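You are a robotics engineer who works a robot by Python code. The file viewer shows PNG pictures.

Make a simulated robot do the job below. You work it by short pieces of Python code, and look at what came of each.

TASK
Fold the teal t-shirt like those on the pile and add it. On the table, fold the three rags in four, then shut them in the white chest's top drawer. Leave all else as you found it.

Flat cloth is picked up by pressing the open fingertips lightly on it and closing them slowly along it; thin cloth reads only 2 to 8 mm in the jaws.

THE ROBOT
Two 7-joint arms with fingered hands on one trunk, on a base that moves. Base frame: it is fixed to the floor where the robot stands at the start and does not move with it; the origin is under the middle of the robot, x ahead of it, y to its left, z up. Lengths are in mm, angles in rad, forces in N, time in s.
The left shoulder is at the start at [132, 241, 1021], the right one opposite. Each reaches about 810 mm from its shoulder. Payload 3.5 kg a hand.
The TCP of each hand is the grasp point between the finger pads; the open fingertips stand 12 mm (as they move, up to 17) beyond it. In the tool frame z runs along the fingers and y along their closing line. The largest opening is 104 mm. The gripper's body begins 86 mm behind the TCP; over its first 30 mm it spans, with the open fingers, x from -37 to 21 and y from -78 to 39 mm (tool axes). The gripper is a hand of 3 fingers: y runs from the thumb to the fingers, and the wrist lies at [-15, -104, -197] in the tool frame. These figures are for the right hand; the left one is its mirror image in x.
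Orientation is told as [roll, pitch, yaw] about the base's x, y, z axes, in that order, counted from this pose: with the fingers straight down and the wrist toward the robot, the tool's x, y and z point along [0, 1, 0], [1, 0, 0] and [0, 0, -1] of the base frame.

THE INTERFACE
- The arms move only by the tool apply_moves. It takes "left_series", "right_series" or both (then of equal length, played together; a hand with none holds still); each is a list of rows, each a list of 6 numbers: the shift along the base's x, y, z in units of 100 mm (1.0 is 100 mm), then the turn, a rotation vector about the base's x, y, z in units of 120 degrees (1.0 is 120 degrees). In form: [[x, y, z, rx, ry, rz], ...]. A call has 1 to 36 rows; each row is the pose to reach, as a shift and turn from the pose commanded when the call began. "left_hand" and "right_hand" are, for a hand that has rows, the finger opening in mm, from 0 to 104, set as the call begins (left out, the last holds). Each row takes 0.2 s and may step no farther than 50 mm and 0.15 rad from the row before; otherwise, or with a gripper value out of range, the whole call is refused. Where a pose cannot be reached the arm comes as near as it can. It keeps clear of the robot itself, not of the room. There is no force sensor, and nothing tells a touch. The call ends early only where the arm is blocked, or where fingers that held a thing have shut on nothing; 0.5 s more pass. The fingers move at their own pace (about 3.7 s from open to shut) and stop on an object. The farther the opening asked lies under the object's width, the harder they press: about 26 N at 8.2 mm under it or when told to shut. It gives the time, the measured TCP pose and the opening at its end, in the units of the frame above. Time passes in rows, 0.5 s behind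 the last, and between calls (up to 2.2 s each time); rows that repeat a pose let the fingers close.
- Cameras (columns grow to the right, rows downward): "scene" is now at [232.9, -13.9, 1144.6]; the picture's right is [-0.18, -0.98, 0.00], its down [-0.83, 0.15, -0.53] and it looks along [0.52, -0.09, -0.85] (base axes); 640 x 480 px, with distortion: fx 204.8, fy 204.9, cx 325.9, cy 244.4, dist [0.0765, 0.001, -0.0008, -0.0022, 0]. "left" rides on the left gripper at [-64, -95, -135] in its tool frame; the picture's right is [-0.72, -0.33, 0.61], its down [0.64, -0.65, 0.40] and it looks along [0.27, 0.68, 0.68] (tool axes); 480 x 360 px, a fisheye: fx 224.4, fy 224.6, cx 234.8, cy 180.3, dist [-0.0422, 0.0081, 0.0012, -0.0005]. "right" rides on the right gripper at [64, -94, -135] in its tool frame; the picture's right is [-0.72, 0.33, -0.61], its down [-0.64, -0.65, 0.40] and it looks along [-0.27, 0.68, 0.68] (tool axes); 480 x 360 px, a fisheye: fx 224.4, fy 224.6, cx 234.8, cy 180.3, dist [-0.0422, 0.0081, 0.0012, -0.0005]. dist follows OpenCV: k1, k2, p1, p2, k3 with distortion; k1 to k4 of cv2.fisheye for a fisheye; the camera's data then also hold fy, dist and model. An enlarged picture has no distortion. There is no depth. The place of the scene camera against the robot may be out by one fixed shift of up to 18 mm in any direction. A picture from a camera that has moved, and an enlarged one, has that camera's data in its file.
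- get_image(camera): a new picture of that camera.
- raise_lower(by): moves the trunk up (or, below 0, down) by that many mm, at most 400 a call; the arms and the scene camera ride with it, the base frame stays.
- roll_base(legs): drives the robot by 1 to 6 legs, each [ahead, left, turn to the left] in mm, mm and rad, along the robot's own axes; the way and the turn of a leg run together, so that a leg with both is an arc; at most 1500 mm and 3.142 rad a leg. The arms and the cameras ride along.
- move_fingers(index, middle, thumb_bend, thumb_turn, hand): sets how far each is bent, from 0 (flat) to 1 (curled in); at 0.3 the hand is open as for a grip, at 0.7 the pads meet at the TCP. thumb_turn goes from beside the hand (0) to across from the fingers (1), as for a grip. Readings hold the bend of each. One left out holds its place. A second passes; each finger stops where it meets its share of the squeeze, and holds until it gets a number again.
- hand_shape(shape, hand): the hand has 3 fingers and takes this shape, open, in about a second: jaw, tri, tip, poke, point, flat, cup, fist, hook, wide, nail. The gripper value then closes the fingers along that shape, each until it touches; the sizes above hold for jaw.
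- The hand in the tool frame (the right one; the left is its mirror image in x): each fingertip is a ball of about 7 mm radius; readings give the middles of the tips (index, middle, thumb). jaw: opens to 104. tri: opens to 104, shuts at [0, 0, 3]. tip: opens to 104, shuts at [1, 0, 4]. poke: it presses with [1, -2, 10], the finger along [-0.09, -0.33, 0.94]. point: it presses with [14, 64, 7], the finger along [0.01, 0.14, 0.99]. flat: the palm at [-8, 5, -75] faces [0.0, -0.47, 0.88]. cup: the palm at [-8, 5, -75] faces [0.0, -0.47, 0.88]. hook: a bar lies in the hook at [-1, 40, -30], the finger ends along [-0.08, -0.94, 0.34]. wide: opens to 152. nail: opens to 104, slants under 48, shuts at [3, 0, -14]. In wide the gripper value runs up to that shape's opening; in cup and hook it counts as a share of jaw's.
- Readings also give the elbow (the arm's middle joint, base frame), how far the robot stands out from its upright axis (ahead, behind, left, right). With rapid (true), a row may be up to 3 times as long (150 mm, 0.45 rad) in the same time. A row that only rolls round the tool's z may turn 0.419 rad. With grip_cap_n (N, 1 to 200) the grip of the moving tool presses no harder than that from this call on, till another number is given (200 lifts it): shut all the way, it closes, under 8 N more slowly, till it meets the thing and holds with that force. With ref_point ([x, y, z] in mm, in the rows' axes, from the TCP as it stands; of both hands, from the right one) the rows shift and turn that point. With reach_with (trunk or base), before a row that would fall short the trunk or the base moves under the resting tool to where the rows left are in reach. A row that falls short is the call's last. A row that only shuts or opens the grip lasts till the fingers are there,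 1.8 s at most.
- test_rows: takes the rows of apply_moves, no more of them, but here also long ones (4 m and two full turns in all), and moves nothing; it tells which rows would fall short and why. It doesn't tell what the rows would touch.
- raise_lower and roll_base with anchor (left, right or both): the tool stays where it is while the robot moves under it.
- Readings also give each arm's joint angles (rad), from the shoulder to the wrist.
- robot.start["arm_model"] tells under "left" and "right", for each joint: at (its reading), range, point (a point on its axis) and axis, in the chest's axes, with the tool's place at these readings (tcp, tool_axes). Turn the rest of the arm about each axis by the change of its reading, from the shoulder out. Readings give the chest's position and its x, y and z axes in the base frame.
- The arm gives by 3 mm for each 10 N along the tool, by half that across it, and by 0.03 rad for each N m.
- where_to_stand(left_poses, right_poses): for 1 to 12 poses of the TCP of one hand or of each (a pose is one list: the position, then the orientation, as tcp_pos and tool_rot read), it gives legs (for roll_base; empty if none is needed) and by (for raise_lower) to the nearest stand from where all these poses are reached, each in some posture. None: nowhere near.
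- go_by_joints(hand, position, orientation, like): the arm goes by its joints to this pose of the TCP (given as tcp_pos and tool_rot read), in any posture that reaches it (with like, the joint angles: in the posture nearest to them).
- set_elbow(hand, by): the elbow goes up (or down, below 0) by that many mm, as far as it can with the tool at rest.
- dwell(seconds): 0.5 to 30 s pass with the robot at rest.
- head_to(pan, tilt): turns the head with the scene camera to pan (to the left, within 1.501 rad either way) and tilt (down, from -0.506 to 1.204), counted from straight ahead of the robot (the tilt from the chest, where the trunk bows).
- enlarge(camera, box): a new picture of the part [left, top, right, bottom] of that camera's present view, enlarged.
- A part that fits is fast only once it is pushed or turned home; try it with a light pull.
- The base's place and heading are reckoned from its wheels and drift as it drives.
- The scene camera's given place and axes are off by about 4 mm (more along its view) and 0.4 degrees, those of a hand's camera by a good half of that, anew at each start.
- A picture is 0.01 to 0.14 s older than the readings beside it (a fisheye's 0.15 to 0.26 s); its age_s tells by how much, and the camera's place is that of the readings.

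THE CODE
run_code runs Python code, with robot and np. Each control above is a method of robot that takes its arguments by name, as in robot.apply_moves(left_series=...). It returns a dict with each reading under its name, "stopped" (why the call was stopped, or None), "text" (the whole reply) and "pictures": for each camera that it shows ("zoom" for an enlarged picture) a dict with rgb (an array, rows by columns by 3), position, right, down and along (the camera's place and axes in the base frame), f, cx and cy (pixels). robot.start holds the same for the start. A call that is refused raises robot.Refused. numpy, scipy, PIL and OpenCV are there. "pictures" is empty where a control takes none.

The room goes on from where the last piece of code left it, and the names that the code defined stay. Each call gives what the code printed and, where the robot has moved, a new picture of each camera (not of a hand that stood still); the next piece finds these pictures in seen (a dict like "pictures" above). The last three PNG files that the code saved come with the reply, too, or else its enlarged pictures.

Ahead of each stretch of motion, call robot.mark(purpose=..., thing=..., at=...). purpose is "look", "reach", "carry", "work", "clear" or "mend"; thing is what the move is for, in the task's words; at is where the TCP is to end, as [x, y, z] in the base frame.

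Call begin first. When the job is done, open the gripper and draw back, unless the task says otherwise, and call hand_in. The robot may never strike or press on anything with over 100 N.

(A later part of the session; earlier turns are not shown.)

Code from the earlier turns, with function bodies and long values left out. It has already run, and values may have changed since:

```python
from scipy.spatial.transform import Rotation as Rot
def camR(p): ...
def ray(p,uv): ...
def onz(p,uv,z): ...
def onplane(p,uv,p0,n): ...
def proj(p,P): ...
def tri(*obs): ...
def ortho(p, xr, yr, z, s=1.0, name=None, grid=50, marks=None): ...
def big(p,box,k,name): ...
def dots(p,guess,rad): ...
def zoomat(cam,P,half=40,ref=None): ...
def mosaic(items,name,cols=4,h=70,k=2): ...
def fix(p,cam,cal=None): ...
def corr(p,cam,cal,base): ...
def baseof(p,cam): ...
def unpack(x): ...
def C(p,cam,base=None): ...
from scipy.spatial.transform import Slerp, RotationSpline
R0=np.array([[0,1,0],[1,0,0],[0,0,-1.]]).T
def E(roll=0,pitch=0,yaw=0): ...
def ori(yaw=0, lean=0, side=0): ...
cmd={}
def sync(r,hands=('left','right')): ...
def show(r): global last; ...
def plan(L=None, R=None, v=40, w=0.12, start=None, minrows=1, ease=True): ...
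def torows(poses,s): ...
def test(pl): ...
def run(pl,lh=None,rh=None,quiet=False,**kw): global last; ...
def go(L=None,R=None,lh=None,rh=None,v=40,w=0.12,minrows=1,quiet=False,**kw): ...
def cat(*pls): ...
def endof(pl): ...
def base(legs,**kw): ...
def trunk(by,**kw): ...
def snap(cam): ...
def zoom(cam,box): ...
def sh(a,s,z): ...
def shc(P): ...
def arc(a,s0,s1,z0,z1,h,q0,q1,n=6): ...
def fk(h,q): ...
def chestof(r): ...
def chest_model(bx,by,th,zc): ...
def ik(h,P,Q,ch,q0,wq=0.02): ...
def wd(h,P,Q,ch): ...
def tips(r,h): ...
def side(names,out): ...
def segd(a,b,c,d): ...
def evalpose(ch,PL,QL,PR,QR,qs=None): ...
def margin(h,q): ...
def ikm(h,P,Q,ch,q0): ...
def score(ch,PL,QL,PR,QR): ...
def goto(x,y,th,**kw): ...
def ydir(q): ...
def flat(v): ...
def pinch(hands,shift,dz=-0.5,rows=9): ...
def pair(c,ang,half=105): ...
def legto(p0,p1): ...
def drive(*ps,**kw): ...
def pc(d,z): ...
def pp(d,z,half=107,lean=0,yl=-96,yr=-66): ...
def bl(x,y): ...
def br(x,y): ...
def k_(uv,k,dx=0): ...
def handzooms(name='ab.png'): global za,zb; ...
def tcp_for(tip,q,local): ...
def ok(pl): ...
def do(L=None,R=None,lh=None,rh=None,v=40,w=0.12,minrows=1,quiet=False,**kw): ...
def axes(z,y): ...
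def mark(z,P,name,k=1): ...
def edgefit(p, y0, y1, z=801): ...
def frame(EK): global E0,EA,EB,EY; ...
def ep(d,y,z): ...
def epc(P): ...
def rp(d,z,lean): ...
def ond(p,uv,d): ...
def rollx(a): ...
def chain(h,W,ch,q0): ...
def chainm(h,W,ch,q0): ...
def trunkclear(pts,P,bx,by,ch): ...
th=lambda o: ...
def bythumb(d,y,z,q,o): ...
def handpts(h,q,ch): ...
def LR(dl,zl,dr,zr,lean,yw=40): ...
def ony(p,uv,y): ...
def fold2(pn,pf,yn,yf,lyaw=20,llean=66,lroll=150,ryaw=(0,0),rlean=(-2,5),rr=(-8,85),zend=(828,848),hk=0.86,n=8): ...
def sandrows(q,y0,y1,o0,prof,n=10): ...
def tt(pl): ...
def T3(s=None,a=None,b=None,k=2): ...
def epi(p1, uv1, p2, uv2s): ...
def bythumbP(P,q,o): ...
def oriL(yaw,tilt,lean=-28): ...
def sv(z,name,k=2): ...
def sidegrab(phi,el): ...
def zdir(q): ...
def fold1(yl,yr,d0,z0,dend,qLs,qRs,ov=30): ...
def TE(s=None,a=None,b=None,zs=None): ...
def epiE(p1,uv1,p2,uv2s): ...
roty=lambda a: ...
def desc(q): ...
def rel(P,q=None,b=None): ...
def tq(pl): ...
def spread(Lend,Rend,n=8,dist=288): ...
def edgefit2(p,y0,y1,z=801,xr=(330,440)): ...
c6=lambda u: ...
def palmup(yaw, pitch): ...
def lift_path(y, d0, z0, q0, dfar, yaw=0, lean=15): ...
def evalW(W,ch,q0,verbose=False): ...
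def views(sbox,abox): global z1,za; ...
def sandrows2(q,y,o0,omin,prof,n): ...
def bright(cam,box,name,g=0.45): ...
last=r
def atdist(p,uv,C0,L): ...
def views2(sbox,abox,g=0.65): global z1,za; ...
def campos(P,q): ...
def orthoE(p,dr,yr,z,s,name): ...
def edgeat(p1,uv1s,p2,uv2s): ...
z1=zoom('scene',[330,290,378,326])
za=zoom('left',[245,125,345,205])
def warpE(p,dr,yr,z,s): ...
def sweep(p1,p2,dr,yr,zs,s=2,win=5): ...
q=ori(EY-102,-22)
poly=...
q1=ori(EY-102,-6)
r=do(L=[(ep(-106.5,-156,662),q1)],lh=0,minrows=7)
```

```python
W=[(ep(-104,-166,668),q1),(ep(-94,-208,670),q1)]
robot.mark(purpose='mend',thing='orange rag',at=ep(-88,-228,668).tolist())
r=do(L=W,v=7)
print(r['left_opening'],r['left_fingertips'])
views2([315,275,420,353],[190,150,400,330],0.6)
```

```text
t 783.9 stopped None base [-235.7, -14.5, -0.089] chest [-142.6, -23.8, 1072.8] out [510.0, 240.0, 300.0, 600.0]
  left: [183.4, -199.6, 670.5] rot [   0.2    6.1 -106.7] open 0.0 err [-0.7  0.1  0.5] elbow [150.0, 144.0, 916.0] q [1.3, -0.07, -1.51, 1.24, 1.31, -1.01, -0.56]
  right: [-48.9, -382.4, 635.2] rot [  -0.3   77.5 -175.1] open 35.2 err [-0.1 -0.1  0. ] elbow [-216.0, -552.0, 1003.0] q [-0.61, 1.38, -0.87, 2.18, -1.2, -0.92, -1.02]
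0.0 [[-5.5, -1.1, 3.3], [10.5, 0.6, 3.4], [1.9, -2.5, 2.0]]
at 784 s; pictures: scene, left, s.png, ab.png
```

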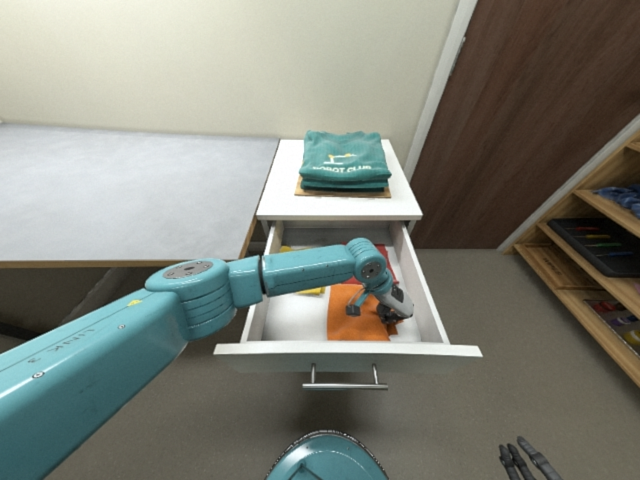

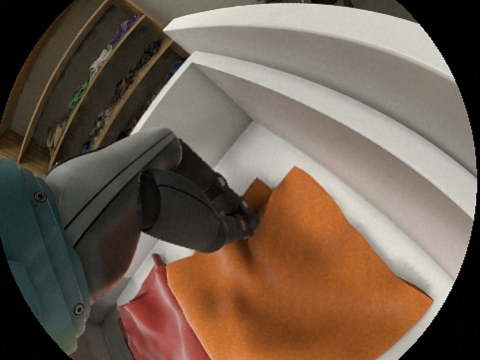

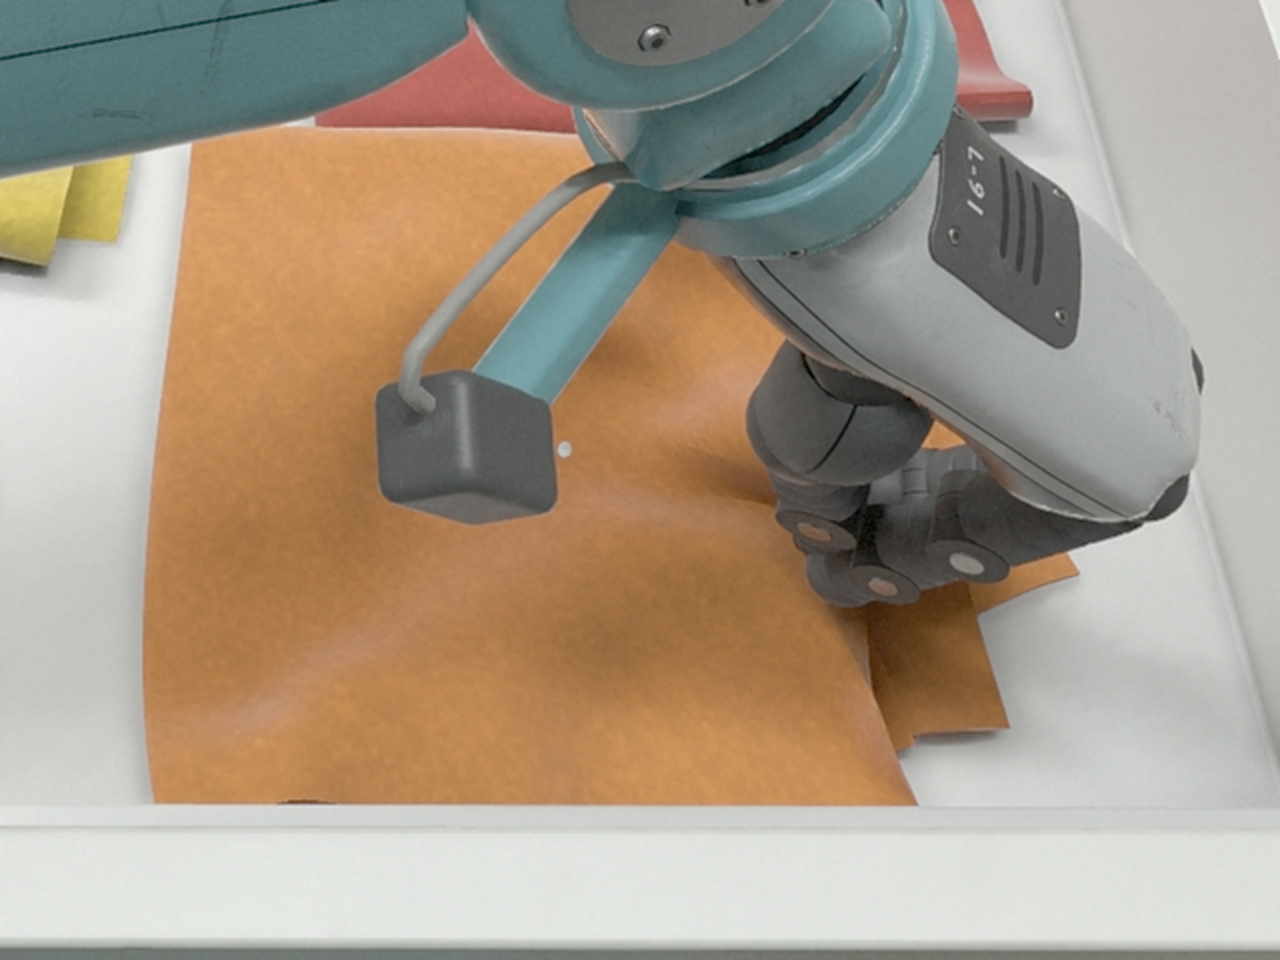

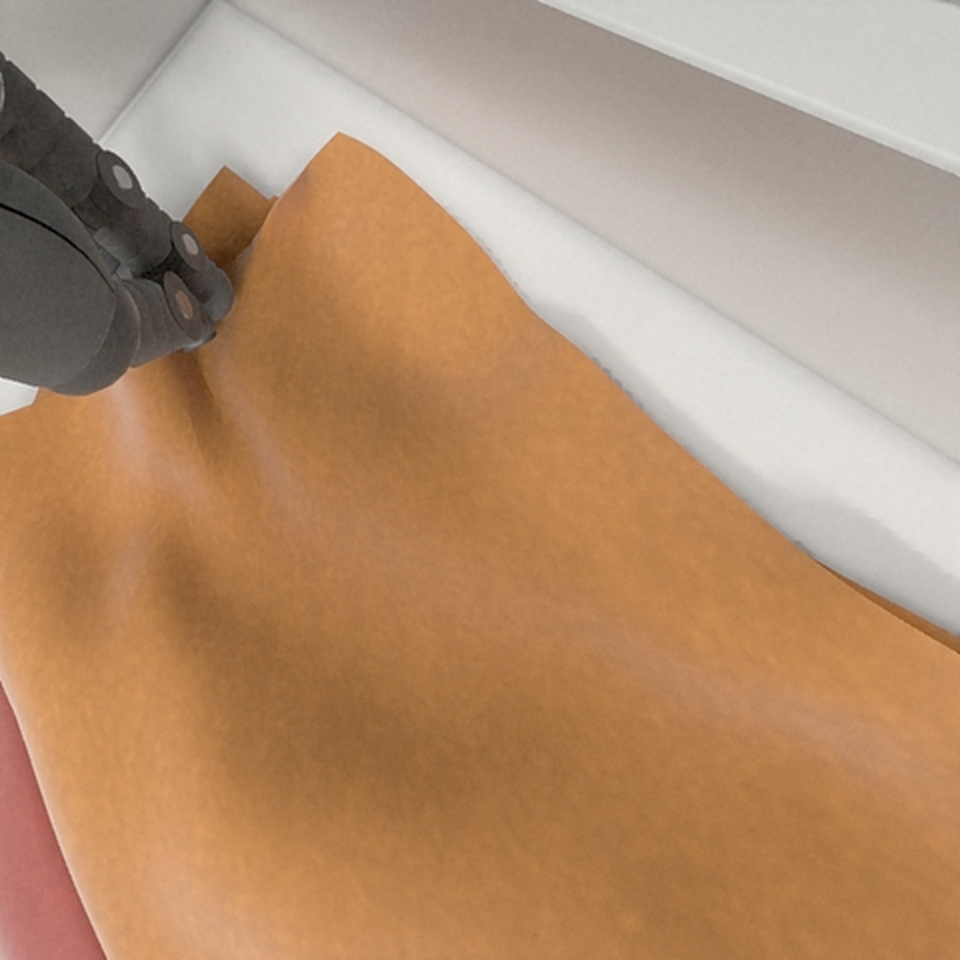

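```python
for n,uv in dict(L1=(340,132),L2=(276,197),L3=(225,166)).items():
    print(n,[epc(onz(za,k_(uv,2),z)).round().tolist() for z in (648,655,665)])
for n,uv in dict(fc=(192,143),L3=(1008,727),L4=(1079,573),L2=(914,742),left=(153,800)).items():
    print('s',n,[epc(onz(z1,k_(uv,2),z)).round().tolist() for z in (648,655,665)])
pl_=robot.get_image(camera='left')['pictures']['left']
orthoE(pl_,(-190,40),(-300,-30),655,3.5,'o.png')
zl=bright('left',[215,185,285,255],'l2.png',0.45)
```

```text
L1 [[-156.0, -218.0, 648.0], [-155.0, -214.0, 655.0], [-154.0, -208.0, 665.0]]
L2 [[-130.0, -221.0, 648.0], [-130.0, -216.0, 655.0], [-131.0, -210.0, 665.0]]
L3 [[-126.0, -243.0, 648.0], [-127.0, -237.0, 655.0], [-128.0, -230.0, 665.0]]
s fc [[15.0, -70.0, 648.0], [11.0, -70.0, 655.0], [5.0, -69.0, 665.0]]
s L3 [[-125.0, -239.0, 648.0], [-127.0, -236.0, 655.0], [-130.0, -233.0, 665.0]]
s L4 [[-92.0, -262.0, 648.0], [-95.0, -259.0, 655.0], [-99.0, -255.0, 665.0]]
s L2 [[-128.0, -218.0, 648.0], [-130.0, -216.0, 655.0], [-133.0, -213.0, 665.0]]
s left [[-139.0, -59.0, 648.0], [-141.0, -59.0, 655.0], [-144.0, -59.0, 665.0]]
at 784 s; pictures: o.png, l2.png
```

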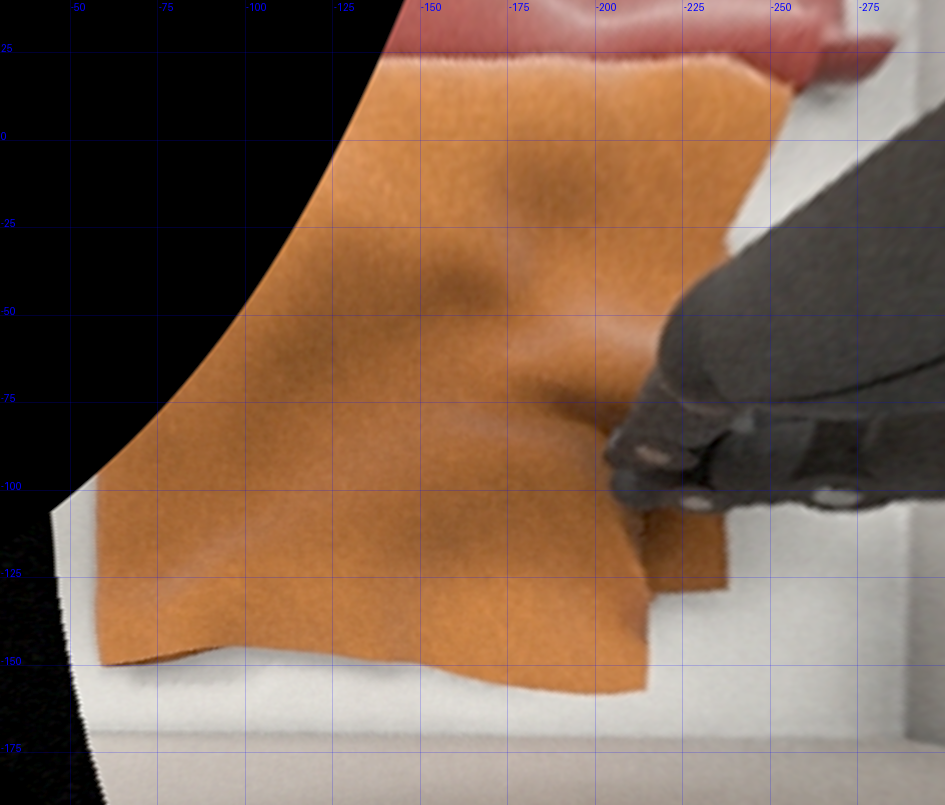

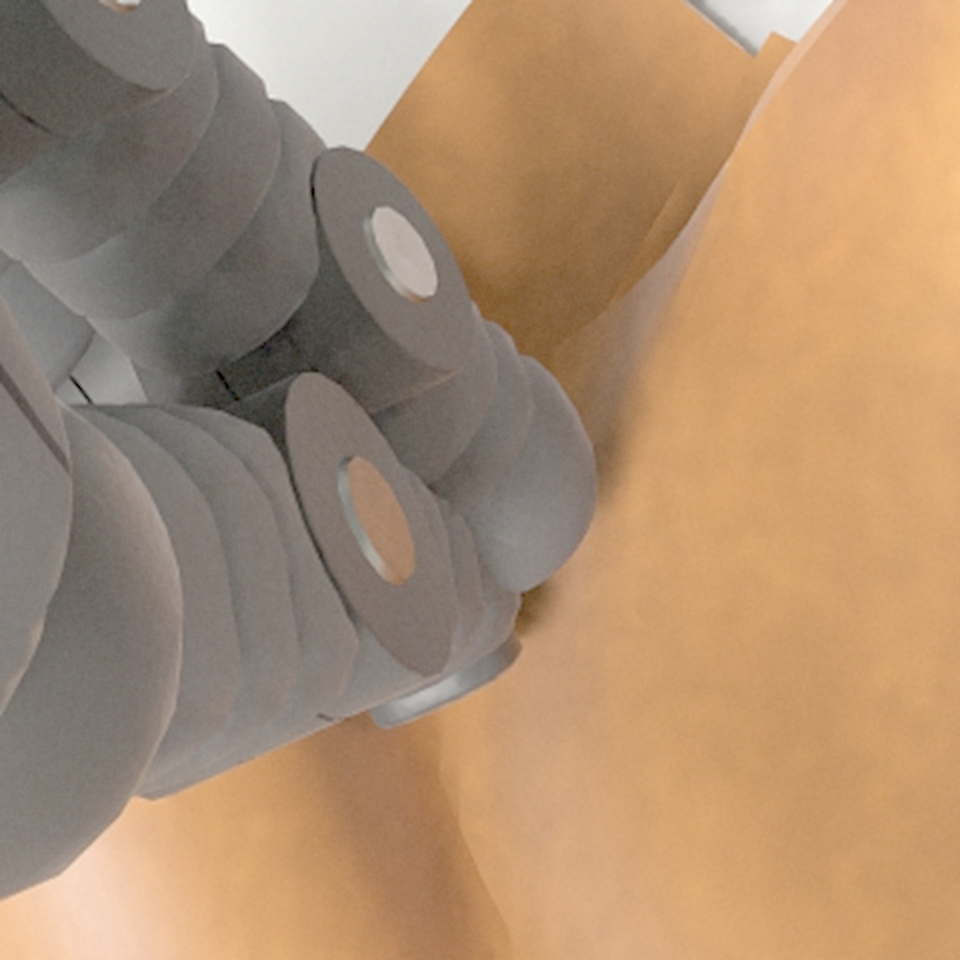

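```python
r=do(L=[(ep(-84,-222,668),q1)],v=7,quiet=True); print(r['left_fingertips'])
robot.mark(purpose='clear',thing='orange rag',at=ep(-80,-215,735).tolist())
r=do(L=[(ep(-83,-226,672),q1),(ep(-82,-228,684),ori(EY-102,-3)),(ep(-80,-215,735),ori(EY-100,0))],lh=34,v=[1.8,7,25])
views2([300,250,430,348],[170,150,450,360],0.65)
```

```text
[[-5.5, -1.1, 3.3], [10.5, 0.6, 3.4], [1.9, -2.5, 2.0]]
t 787.1 stopped None base [-235.7, -14.5, -0.089] chest [-142.6, -24.0, 1073.0] out [530.0, 240.0, 290.0, 600.0]
  left: [197.5, -207.9, 735.4] rot [   0.2   -0.1 -104.5] open 34.6 err [ 0.  -0.1  0.4] elbow [171.0, 161.0, 949.0] q [1.42, -0.0, -1.49, 1.35, 1.44, -0.96, -0.5]
  right: [-48.8, -382.6, 635.0] rot [  -0.3   77.5 -175.1] open 35.2 err [ 0.  -0.3 -0.2] elbow [-216.0, -552.0, 1003.0] q [-0.6, 1.38, -0.87, 2.18, -1.2, -0.92, -1.02]
at 787 s; pictures: scene, left, s.png, ab.png
```

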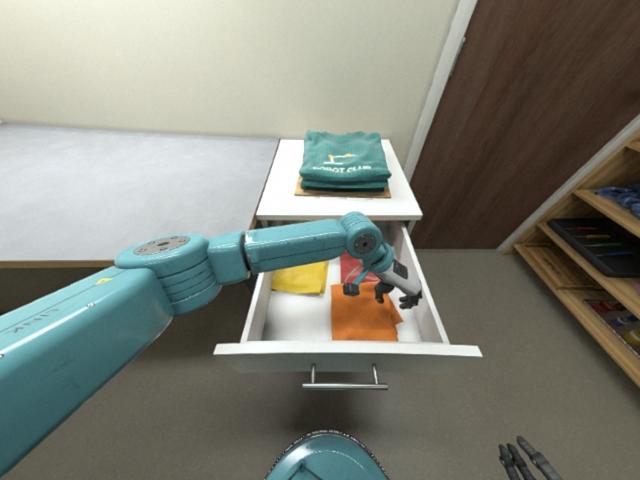

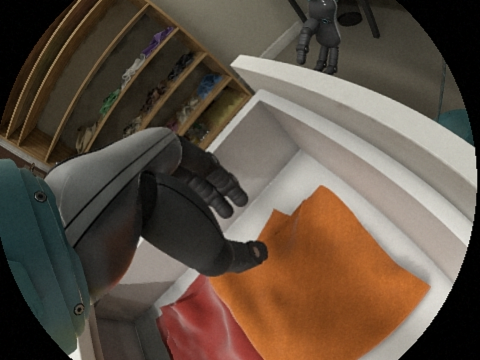

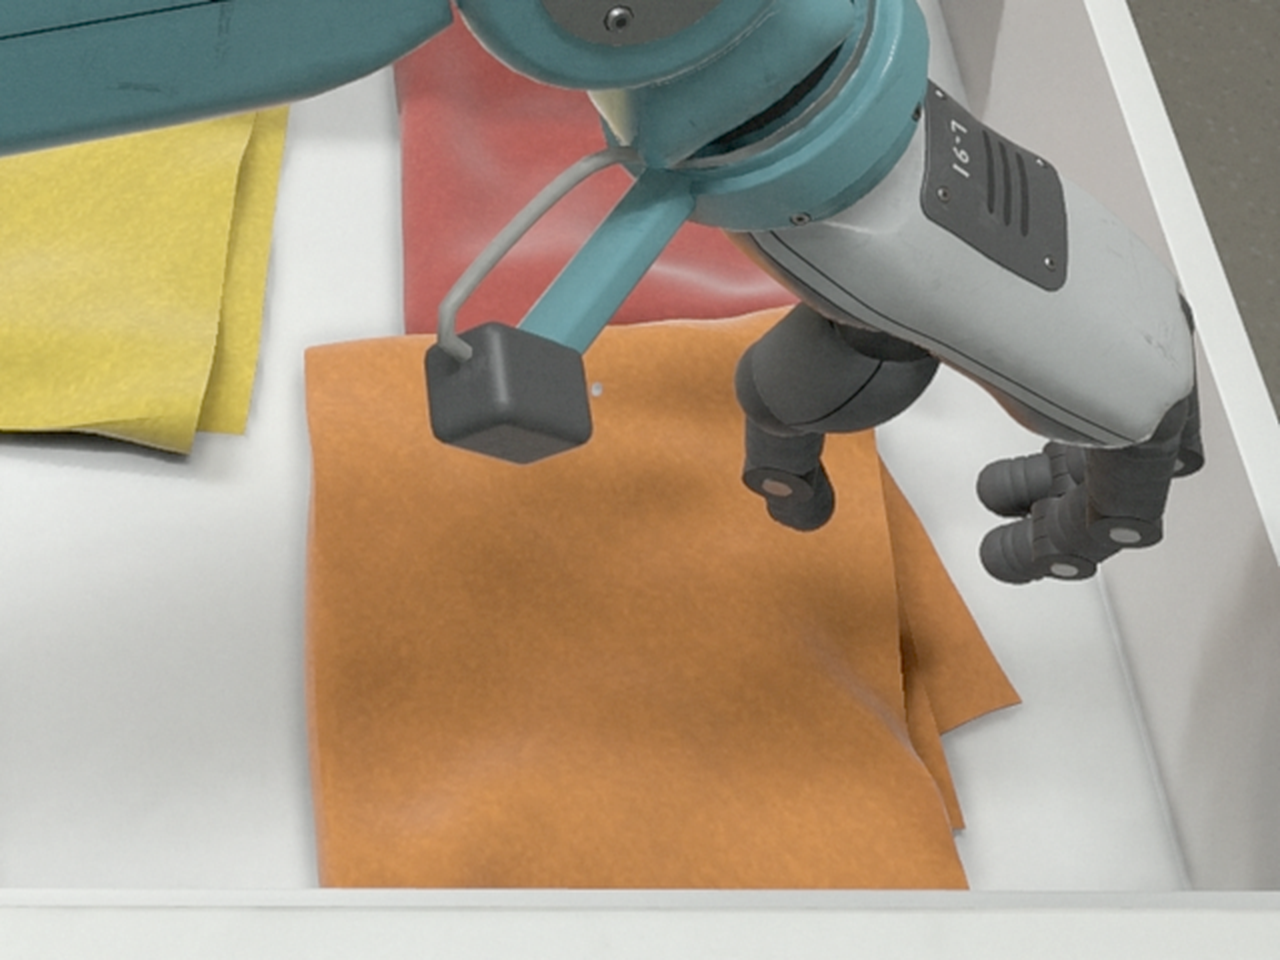

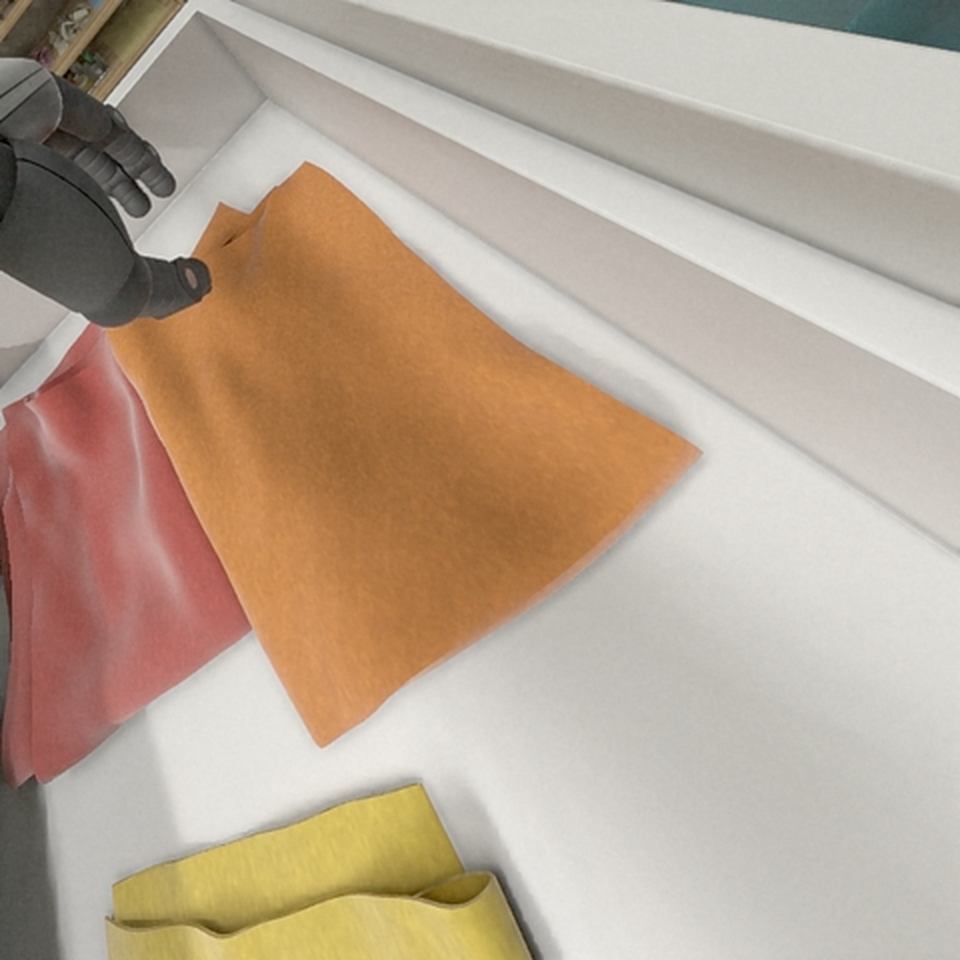

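```python
ch=chestof(last); q0=np.array(last['left_joint angles'])
print(epc(ch[0]).round())
body=np.array([[x,y,z] for x in(-21,37) for y in(-78,39) for z in(-86,-116)]+[[x,y,z] for x in (-14,19) for y,z in((48,-45),(32,-18),(-45,-50),(-25,-15))],float)
def front(q):
    M=q.as_matrix()@R0; B=body@M.T; T=np.array([[-6,7,4],[11,7,4],[0,-8,3.]])@M.T
    return (T@EA).max()+7,(B@EA).max(),B[:,2].min()
res=[]
for hd in (-90,-75,-60,-45):
  for ln in (0,15,30,45):
    for sd in (-40,-25,25,40):
        q=ori(EY+hd,ln,sd); ft,fb,zmin=front(q)
        if fb>ft-6: continue
        for y in (-60,):
            W=[(ep(-110,-170,830),Slerp([0,1],Rot.concatenate([cmd['left'][1],q]))(0.3)),(ep(-200,-110,830),Slerp([0,1],Rot.concatenate([cmd['left'][1],q]))(0.7)),(ep(-235,y,790),q),(ep(-225,y,745),q),(ep(-100,y,745),q),(ep(30,y,745),q),(ep(160,y,745),q)]
            o=chainm('left',W,ch,q0)
            print(hd,ln,sd,y,'tip',round(ft),'body',round(fb),[round(float(x[1]),2) for x in o],'elb z',[int(x[2][3][2]) for x in o],tq(plan(L=W)))
```

```text
[-434.  -60. 1073.]
-90 0 25 -60 tip 19 body 11 [0.59, 0.09, -0.32, -0.07, 0.3, 0.79, 0.6] elb z [978, 960, 907, 843, 881, 907, 959] False
-90 0 40 -60 tip 18 body 5 [0.58, 0.01, -0.4, -0.1, 0.21, 0.64, 0.66] elb z [964, 950, 803, 796, 832, 861, 905] False
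-90 15 25 -60 tip 19 body 11 [0.62, 0.02, -0.41, -0.07, 0.3, 0.79, 0.63] elb z [973, 933, 864, 834, 861, 882, 919] False
-90 15 40 -60 tip 18 body 5 [0.56, -0.12, -0.41, -0.04, 0.23, 0.65, 0.5] elb z [967, 918, 802, 804, 778, 791, 844] False
-90 30 25 -60 tip 19 body 11 [0.59, 0.0, -0.2, 0.07, 0.38, 0.86, 0.61] elb z [962, 912, 855, 846, 862, 869, 896] False
-90 30 40 -60 tip 18 body 5 [0.53, -0.18, -0.17, 0.08, 0.32, 0.73, 0.6] elb z [955, 864, 826, 824, 798, 808, 845] False
-90 45 25 -60 tip 19 body 11 [0.56, 0.01, 0.05, 0.23, 0.52, 0.99, 0.57] elb z [948, 873, 867, 857, 877, 899, 921] False
-90 45 40 -60 tip 18 body 5 [0.5, -0.13, 0.07, 0.24, 0.46, 0.87, 0.69] elb z [950, 826, 844, 833, 821, 835, 864] False
-75 0 40 -60 tip 19 body 11 [0.57, 0.03, -0.2, 0.02, 0.22, 0.62, 0.68] elb z [969, 1025, 994, 878, 934, 967, 979] False
-75 15 40 -60 tip 19 body 9 [0.54, -0.12, -0.27, 0.02, 0.21, 0.58, 0.76] elb z [971, 955, 789, 810, 848, 877, 911] False
-75 30 25 -60 tip 20 body 13 [0.55, -0.16, -0.3, 0.03, 0.27, 0.69, 0.57] elb z [962, 886, 817, 815, 790, 803, 846] False
-75 30 40 -60 tip 19 body 7 [0.5, -0.25, -0.12, 0.1, 0.26, 0.63, 0.8] elb z [960, 831, 812, 817, 824, 847, 886] False
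-75 45 25 -60 tip 19 body 11 [0.51, -0.16, 0.01, 0.18, 0.39, 0.8, 0.75] elb z [956, 832, 848, 838, 829, 849, 878] False
-75 45 40 -60 tip 18 body 4 [0.46, -0.23, 0.08, 0.25, 0.39, 0.74, 0.63] elb z [961, 782, 833, 826, 803, 805, 824] False
-60 30 40 -60 tip 19 body 10 [0.47, -0.17, 0.03, 0.17, 0.28, 0.6, 0.75] elb z [963, 799, 792, 798, 830, 863, 890] False
-60 45 25 -60 tip 19 body 11 [0.47, -0.25, 0.03, 0.19, 0.34, 0.68, 0.73] elb z [964, 800, 823, 822, 822, 834, 846] False
-60 45 40 -60 tip 18 body 5 [0.43, -0.18, 0.15, 0.31, 0.4, 0.69, 0.73] elb z [962, 783, 799, 801, 814, 834, 857] False
-45 45 25 -60 tip 18 body 11 [0.44, -0.19, 0.11, 0.26, 0.36, 0.65, 0.73] elb z [969, 790, 793, 797, 817, 842, 866] False
-45 45 40 -60 tip 16 body 5 [0.41, -0.02, 0.28, 0.42, 0.48, 0.74, 0.61] elb z [958, 776, 776, 778, 792, 815, 846] False
at 787 s; pictures: scene
```

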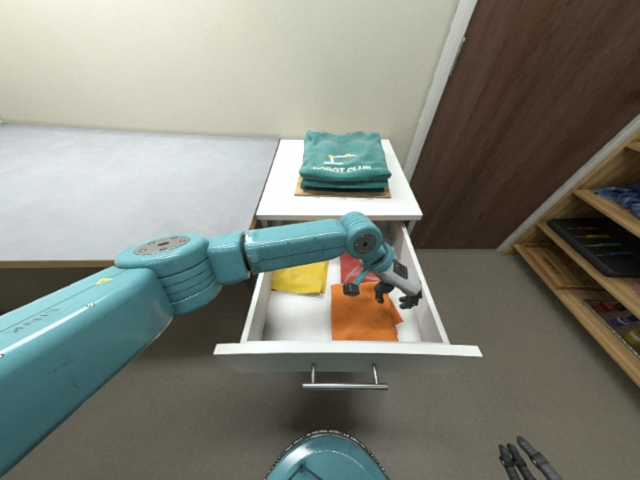

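```python
for y in (-120,-160,-200):
  for hd,ln,sd in ((-90,0,25),(-90,0,32),(-100,0,20),(-105,0,15),(-90,15,28),(-90,-15,28),(-105,-15,20),(-105,15,20)):
        q=ori(EY+hd,ln,sd); ft,fb,zmin=front(q)
        S=Slerp([0,1],Rot.concatenate([cmd['left'][1],q]))
        W=[(ep(-110,(y-215)/2,805),S(0.3)),(ep(-200,y,805),S(0.7)),(ep(-228,y,785),q),(ep(-222,y,750),q),(ep(-100,y,750),q),(ep(30,y,750),q),(ep(152,y,750),q)]
        o=chainm('left',W,ch,q0)
        print(hd,ln,sd,y,'tip',round(ft),'body',round(fb),[round(float(x[1]),2) for x in o],'elb z',[int(x[2][3][2]) for x in o],tq(plan(L=W)))
```

```text
-90 0 25 -120 tip 19 body 11 [0.61, 0.14, 0.05, 0.12, 0.42, 0.71, 0.46] elb z [973, 948, 905, 885, 913, 939, 986] False
-90 0 32 -120 tip 18 body 8 [0.61, 0.1, 0.03, 0.11, 0.37, 0.73, 0.52] elb z [971, 943, 963, 935, 960, 976, 975] False
-100 0 20 -120 tip 17 body 19 [0.61, 0.19, 0.09, 0.16, 0.51, 0.68, 0.29] elb z [976, 954, 922, 904, 931, 950, 998] False
-105 0 15 -120 tip 16 body 33 [0.6, 0.25, 0.15, 0.22, 0.6, 0.64, -0.13] elb z [978, 964, 940, 917, 942, 958, 1003] False
-90 15 28 -120 tip 19 body 10 [0.62, 0.06, -0.05, 0.08, 0.36, 0.77, 0.55] elb z [958, 905, 803, 803, 838, 874, 927] False
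-90 -15 28 -120 tip 19 body 10 [0.56, 0.22, 0.18, 0.23, 0.5, 0.57, 0.32] elb z [986, 991, 1004, 958, 950, 961, 998] False
-105 -15 20 -120 tip 17 body 18 [0.56, 0.28, 0.21, 0.26, 0.59, 0.55, -0.04] elb z [988, 1003, 989, 964, 971, 978, 1011] False
-105 15 20 -120 tip 17 body 31 [0.65, 0.18, 0.08, 0.17, 0.55, 0.76, -0.07] elb z [965, 928, 892, 880, 915, 934, 984] False
-90 0 25 -160 tip 19 body 11 [0.54, 0.26, 0.18, 0.24, 0.52, 0.57, 0.3] elb z [971, 944, 899, 878, 897, 927, 990] False
-90 0 32 -160 tip 18 body 8 [0.54, 0.22, 0.16, 0.23, 0.48, 0.6, 0.38] elb z [972, 945, 920, 887, 920, 942, 980] False
-100 0 20 -160 tip 17 body 19 [0.54, 0.31, 0.21, 0.27, 0.61, 0.55, -0.07] elb z [966, 939, 910, 888, 912, 937, 1001] False
-105 0 15 -160 tip 16 body 33 [0.53, 0.36, 0.27, 0.33, 0.65, 0.51, -0.23] elb z [967, 945, 924, 903, 927, 955, 1003] False
-90 15 28 -160 tip 19 body 10 [0.59, 0.17, 0.09, 0.18, 0.45, 0.72, 0.46] elb z [959, 908, 853, 841, 891, 931, 964] False
-90 -15 28 -160 tip 19 body 10 [0.5, 0.35, 0.26, 0.31, 0.47, 0.44, 0.12] elb z [999, 974, 989, 938, 935, 976, 1002] False
-105 -15 20 -160 tip 17 body 18 [0.5, 0.4, 0.34, 0.39, 0.5, 0.42, -0.16] elb z [999, 997, 938, 896, 922, 988, 1011] False
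-105 15 20 -160 tip 17 body 31 [0.59, 0.27, 0.18, 0.26, 0.62, 0.64, -0.15] elb z [966, 923, 885, 872, 911, 932, 985] False
-90 0 25 -200 tip 19 body 11 [0.48, 0.39, 0.31, 0.38, 0.49, 0.45, 0.04] elb z [999, 956, 888, 846, 884, 952, 997] False
-90 0 32 -200 tip 18 body 8 [0.48, 0.36, 0.3, 0.36, 0.5, 0.47, 0.22] elb z [999, 941, 884, 822, 878, 939, 983] False
-100 0 20 -200 tip 17 body 19 [0.48, 0.44, 0.34, 0.4, 0.52, 0.44, -0.19] elb z [1000, 970, 911, 878, 898, 974, 1000] False
-105 0 15 -200 tip 16 body 33 [0.48, 0.49, 0.4, 0.46, 0.52, 0.38, -0.35] elb z [997, 979, 934, 901, 922, 984, 1003] False
-90 15 28 -200 tip 19 body 10 [0.52, 0.29, 0.21, 0.29, 0.56, 0.59, 0.31] elb z [961, 915, 862, 850, 891, 937, 969] False
-90 -15 28 -200 tip 19 body 10 [0.43, 0.3, 0.16, 0.21, 0.34, 0.3, -0.12] elb z [1010, 975, 975, 922, 936, 978, 1003] False
-105 -15 20 -200 tip 17 body 18 [0.43, 0.35, 0.27, 0.3, 0.38, 0.28, -0.3] elb z [1013, 991, 939, 899, 959, 992, 1009] False
-105 15 20 -200 tip 17 body 31 [0.52, 0.39, 0.29, 0.37, 0.68, 0.52, -0.25] elb z [967, 929, 889, 872, 912, 936, 985] False
at 787 s; pictures: scene
```

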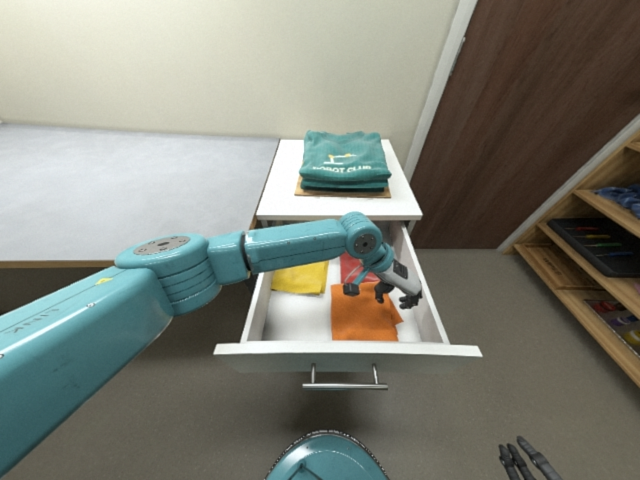

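```python
def mk(y,hd,ln,sd,z=752):
    q=ori(EY+hd,ln,sd); S=Slerp([0,1],Rot.concatenate([cmd['left'][1],q]))
    return [(ep(-110,(y-215)/2,805),S(0.3)),(ep(-200,y,805),S(0.7)),(ep(-226,y,785),q),(ep(-220,y,z),q),(ep(-100,y,z),q),(ep(30,y,z),q),(ep(152,y,z),q)]
for a in ((-160,-90,0,25),(-160,-90,0,10),(-160,-80,0,0),(-160,-90,-15,15),(-200,-90,0,15)):
    W=mk(*a); print(a); 
    for n in (2,4,7):
        pl=plan(L=W[:n]); N=len(pl['left']); idx=np.unique(np.linspace(0,N-1,min(N,36)).round().astype(int))
        t=robot.test_rows(left_series=torows([pl['left'][i] for i in idx],cmd['left']))['text']; print('  ',n,N,t.split('fingertips at the last')[0].replace('\n',' ')[:500])
```

```text
(-160, -90, 0, 25)
   2 5 left hand would fall short: row 5 (row 5: the arm would meet the robot's body; short by 15.0 mm and 0.017 rad; the last pose is in reach with the trunk moved by 50.0 mm; with reach_with the robot looks for a place from which the rows are in reach) left 
   4 7 left hand would fall short: row 5, 6, 7 (row 5: the arm would meet the robot's body; short by 20.0 mm and 0.052 rad; the last pose is in reach with the trunk moved by 100.0 mm; with reach_with the robot looks for a place from which the rows are in reach) left 
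   7 17 left hand would fall short: row 5, 6, 7, 8 (row 5: the arm would meet the robot's body; short by 21.0 mm and 0.052 rad; another posture of the arm reaches the last pose; with reach_with the robot looks for a place from which the rows are in reach) left 
(-160, -90, 0, 10)
   2 5 every row is in reach left 
   4 7 left hand would fall short: row 6, 7 (row 6: the arm would meet the robot's body; short by 29.0 mm and 0.07 rad; the last pose is in reach with the trunk moved by 50.0 mm; with reach_with the robot looks for a place from which the rows are in reach) left 
   7 16 left hand would fall short: row 5, 6, 7, 16 (row 5: the arm would meet the robot's body; short by 14.0 mm and 0.017 rad; the last pose is in reach with the trunk moved by -150.0 mm; with reach_with the robot looks for a place from which the rows are in reach) left 
(-160, -80, 0, 0)
   2 5 every row is in reach left 
   4 7 left hand would fall short: row 6, 7 (row 6: the arm would meet the robot's body; short by 25.0 mm and 0.07 rad; the last pose is in reach with the trunk moved by 50.0 mm; with reach_with the robot looks for a place from which the rows are in reach) left 
   7 16 left hand would fall short: row 5, 6, 7, 15, 16 (row 5: the arm would meet the robot's body; short by 11.0 mm and 0.017 rad; the last pose is in reach with the trunk moved by -100.0 mm; with reach_with the robot looks for a place from which the rows are in reach) left 
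(-160, -90, -15, 15)
   2 5 left hand would fall short: row 5 (row 5: the arm would meet the robot's body; short by 4.0 mm and 0.0 rad; the last pose is in reach with the trunk moved by 50.0 mm; with reach_with the robot looks for a place from which the rows are in reach) left 
   4 7 left hand would fall short: row 5, 6, 7 (row 5: the arm would meet the robot's body; short by 6.0 mm and 0.017 rad; the last pose is in reach with the trunk moved by 50.0 mm; with reach_with the robot looks for a place from which the rows are in reach) left 
   7 16 left hand would fall short: row 5, 6, 7, 16 (row 5: the arm would meet the robot's body; short by 22.0 mm and 0.052 rad; the last pose is in reach with the trunk moved by -100.0 mm; with reach_with the robot looks for a place from which the rows are in reach) left 
(-200, -90, 0, 15)
   2 5 every row is in reach left 
   4 7 left hand would fall short: row 6, 7 (row 6: the arm would meet the robot's body; short by 35.0 mm and 0.105 rad; the last pose is in reach with the trunk moved by 50.0 mm; with reach_with the robot looks for a place from which the rows are in reach) left 
   7 16 left hand would fall short: row 5, 6, 7, 16 (row 5: the arm would meet the robot's body; short by 25.0 mm and 0.052 rad; the last pose is in reach with the trunk moved by -150.0 mm; with reach_with the robot looks for a place from which the rows are in reach) left
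at 787 s; pictures: scene
```

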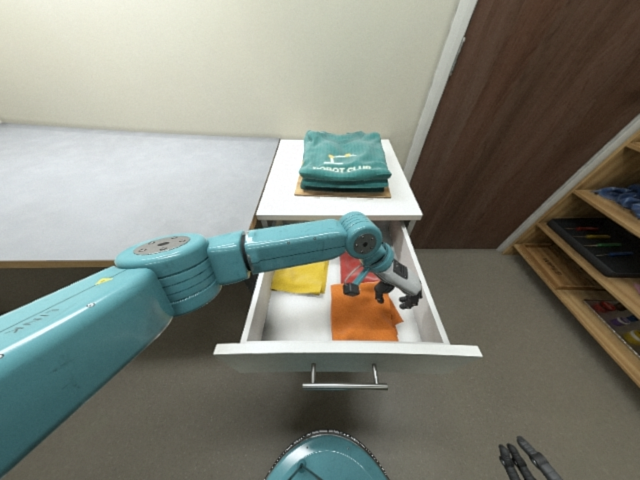

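```python
print(epc(cmd['right'][0]).round(), (cmd['right'][1].as_matrix()@R0).round(2))
q0r=np.array(last['right_joint angles'])
def mkR(y,yaw,p,z=690):
    q=palmup(EY+yaw,p); return [(ep(-232,y,z),q),(ep(-100,y,z),q),(ep(30,y,z),q),(ep(160,y,z),q)]
for y in (-220,-250,-280,-305):
    for yaw,p in ((0,12),(0,3),(15,12),(15,3),(28,8)):
        W=mkR(y,yaw,p); o=chainm('right',W,ch,q0r)
        pl=plan(R=W); N=len(pl['right'])
        t=robot.test_rows(right_series=torows(pl['right'],cmd['right']))['text']
        print(y,yaw,p,[round(float(x[1]),2) for x in o],[round(float(x[0][1]),2) for x in o],N,t.split('fingertips at the last')[0].replace('\n',' ')[:130])
```

```text
[-311. -409.  635.] [[ 0.1 -0.2  1. ]
 [-1.  -0.   0.1]
 [-0.  -1.  -0.2]]
-220 0 12 [0.07, 0.22, 0.5, 0.5] [0.5, 0.31, 0.26, 0.21] 18 right hand would fall short: row 5, 6, 7, 8, 9, 10, 14, 15, 16, 17, 18 (row 5: the arm would meet the robot's body; short by 26.0 
-220 0 3 [0.17, 0.28, 0.52, 0.5] [0.51, 0.31, 0.22, 0.16] 18 right hand would fall short: row 5, 6, 7, 8, 9, 10, 15, 16, 17, 18 (row 5: the arm would meet the robot's body; short by 13.0 mm a
-220 15 12 [0.02, 0.18, 0.5, 0.46] [0.72, 0.6, 0.57, 0.48] 18 right hand would fall short: row 14, 15, 16, 17, 18 (row 14: the arm would meet the other arm; short by 20.0 mm and 0.0 rad; anoth
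-220 15 3 [0.12, 0.24, 0.5, 0.5] [0.74, 0.59, 0.53, 0.47] 18 right hand would fall short: row 15, 16, 17, 18 (row 15: the arm would meet the other arm; short by 36.0 mm and 0.0 rad; the last 
-220 28 8 [0.05, 0.21, 0.5, 0.5] [0.96, 0.86, 0.81, 0.66] 18 right hand would fall short: row 14, 15, 16, 17, 18 (row 14: the arm would meet the other arm; short by 6.0 mm and 0.0 rad; anothe
-250 0 12 [0.03, 0.19, 0.5, 0.5] [0.62, 0.4, 0.35, 0.3] 17 right hand would fall short: row 5, 13, 14, 15, 16, 17 (row 5: the arm would meet the robot's body; short by 4.0 mm and 0.0 rad; a
-250 0 3 [0.14, 0.25, 0.54, 0.5] [0.68, 0.49, 0.32, 0.24] 17 right hand would fall short: row 14, 15, 16, 17 (row 14: the arm would meet the other arm; short by 31.0 mm and 0.0 rad; the last 
-250 15 12 [0.0, 0.16, 0.5, 0.44] [0.9, 0.71, 0.66, 0.56] 17 right hand would fall short: row 13, 14, 15, 16, 17 (row 13: the arm would meet the other arm; short by 6.0 mm and 0.0 rad; anothe
-250 15 3 [0.11, 0.22, 0.53, 0.5] [0.9, 0.76, 0.64, 0.55] 17 right hand would fall short: row 14, 15, 16, 17 (row 14: the arm would meet the other arm; short by 24.0 mm and 0.0 rad; another p
-250 28 8 [0.05, 0.21, 0.5, 0.5] [1.11, 0.96, 0.9, 0.72] 17 every row is in reach right 
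-280 0 12 [0.01, 0.16, 0.51, 0.5] [0.8, 0.57, 0.45, 0.39] 15 right hand would fall short: row 12, 13, 14, 15 (row 12: the arm would meet the other arm; short by 37.0 mm and 0.0 rad; another p
-280 0 3 [0.12, 0.23, 0.54, 0.5] [0.81, 0.62, 0.43, 0.33] 15 right hand would fall short: row 12, 13, 14, 15 (row 12: the arm would meet the other arm; short by 21.0 mm and 0.0 rad; the last 
-280 15 12 [0.0, 0.16, 0.5, 0.38] [1.05, 0.85, 0.76, 0.62] 15 every row is in reach right 
-280 15 3 [0.11, 0.22, 0.53, 0.5] [1.04, 0.89, 0.72, 0.63] 15 right hand would fall short: row 13, 14, 15 (row 13: the arm would meet the other arm; short by 11.0 mm and 0.0 rad; another postu
-280 28 8 [0.07, 0.22, 0.5, 0.5] [1.27, 1.12, 0.99, 0.77] 15 every row is in reach right 
-305 0 12 [0.0, 0.16, 0.51, 0.5] [0.93, 0.69, 0.53, 0.46] 14 right hand would fall short: row 12, 13, 14 (row 12: the arm would meet the other arm; short by 41.0 mm and 0.0 rad; another postu
-305 0 3 [0.11, 0.22, 0.53, 0.5] [0.92, 0.76, 0.55, 0.4] 14 right hand would fall short: row 12, 13, 14 (row 12: the arm would meet the other arm; short by 36.0 mm and 0.0 rad; another postu
-305 15 12 [0.01, 0.17, 0.5, 0.42] [1.2, 1.01, 0.84, 0.71] 14 every row is in reach right 
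-305 15 3 [0.12, 0.23, 0.55, 0.5] [1.17, 1.02, 0.82, 0.7] 14 every row is in reach right 
-305 28 8 [0.09, 0.25, 0.5, 0.5] [1.37, 1.2, 1.06, 0.8] 14 every row is in reach right
at 787 s; pictures: scene
```

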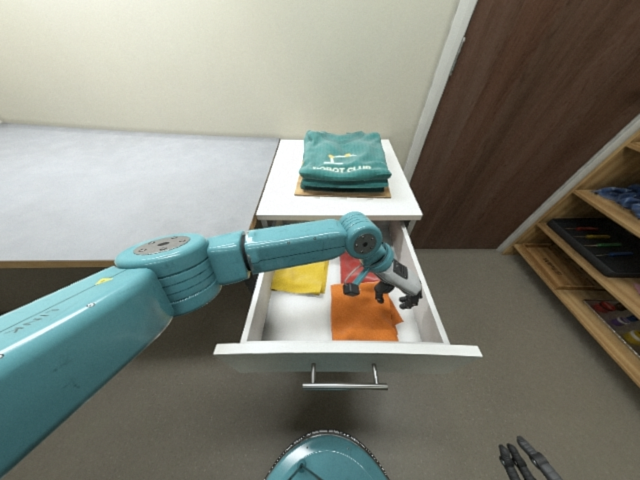

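```python
qR=palmup(EY+15,3)
WL=[(ep(-78,-195,830),ori(EY-95,3)),(ep(-70,-20,880),ori(EY-80,8)),(ep(-60,150,900),ori(EY-62,12))]
S=Slerp([0,1],Rot.concatenate([cmd['right'][1],qR]))
WR=[(ep(-295,-375,648),S(0.2)),(ep(-260,-285,675),S(0.65)),(ep(-228,-230,690),qR)]
print(evalW(WL,ch,q0,True))
pl=plan(L=WL,R=WR,v=38); print(tt(pl))
pl2=plan(L=WL+[WL[-1]],R=WR+[(ep(160,-230,690),qR)],v=38); print(tt(pl2))
```

```text
[1.53, 0.11, -1.37, 1.58, 1.45, -1.06, -0.27] 0.52 [-123.  186.  984.] [ -53.  -82. 1022.]
   [1.46, 0.73, -1.15, 2.08, 1.5, -1.07, -0.13] 0.43 [-183.  361.  990.] [ -78.  112. 1061.]
   [1.21, 1.31, -0.86, 2.19, 1.75, -0.92, -0.32] 0.32 [-321.  466. 1025.] [-114.  284. 1071.]
([0.52, 0.43, 0.32], [0.11, 0.73, 1.31], array([ 1.2,  1.3, -0.9,  2.2,  1.7, -0.9, -0.3]))
12 every row is in reach left 
True
26 every row is in reach left 
True
at 787 s; pictures: scene
```

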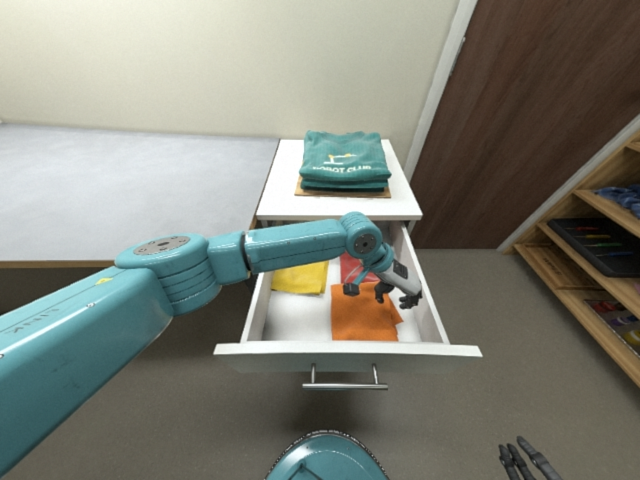

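```python
WL=[(ep(-78,-195,825),ori(EY-95,3)),(ep(-65,-40,860),ori(EY-80,9)),(ep(-50,110,865),ori(EY-62,15))]
print(evalW(WL,ch,q0))
robot.mark(purpose='reach',thing="white chest's top drawer",at=WR[-1][0].tolist())
r=do(L=WL,R=WR,v=[30,38,34])
print([epc(t).round(1) for t in tips(r,'right')])
z1=bright('scene',[240,200,460,365],'s.png',0.8)
```

```text
([0.52, 0.47, 0.32], [0.11, 0.67, 1.17], array([ 1.1,  1.2, -0.8,  2.2,  1.5, -0.8, -0.2]))
t 790.0 stopped None base [-235.7, -14.6, -0.089] chest [-142.1, -24.1, 1071.9] out [520.0, 240.0, 590.0, 530.0]
  left: [253.4, 113.4, 865.6] rot [  0.  -15.1 -66.6] open 34.6 err [-0.4 -0.3  0.6] elbow [35.0, 479.0, 1016.0] q [1.32, 1.23, -1.12, 2.2, 1.59, -0.74, -0.23]
  right: [48.9, -210.6, 690.0] rot [   0.1   86.9 -169.5] open 35.2 err [0.2 0.1 0. ] elbow [-259.0, -473.0, 879.0] q [-0.3, 0.88, -0.96, 2.4, -0.89, -0.98, -1.88]
[array([-224. , -234.5,  666. ]), array([-227.6, -218.1,  665.9]), array([-224.4, -229.2,  714.7])]
at 790 s; pictures: scene, right, left, s.png
```

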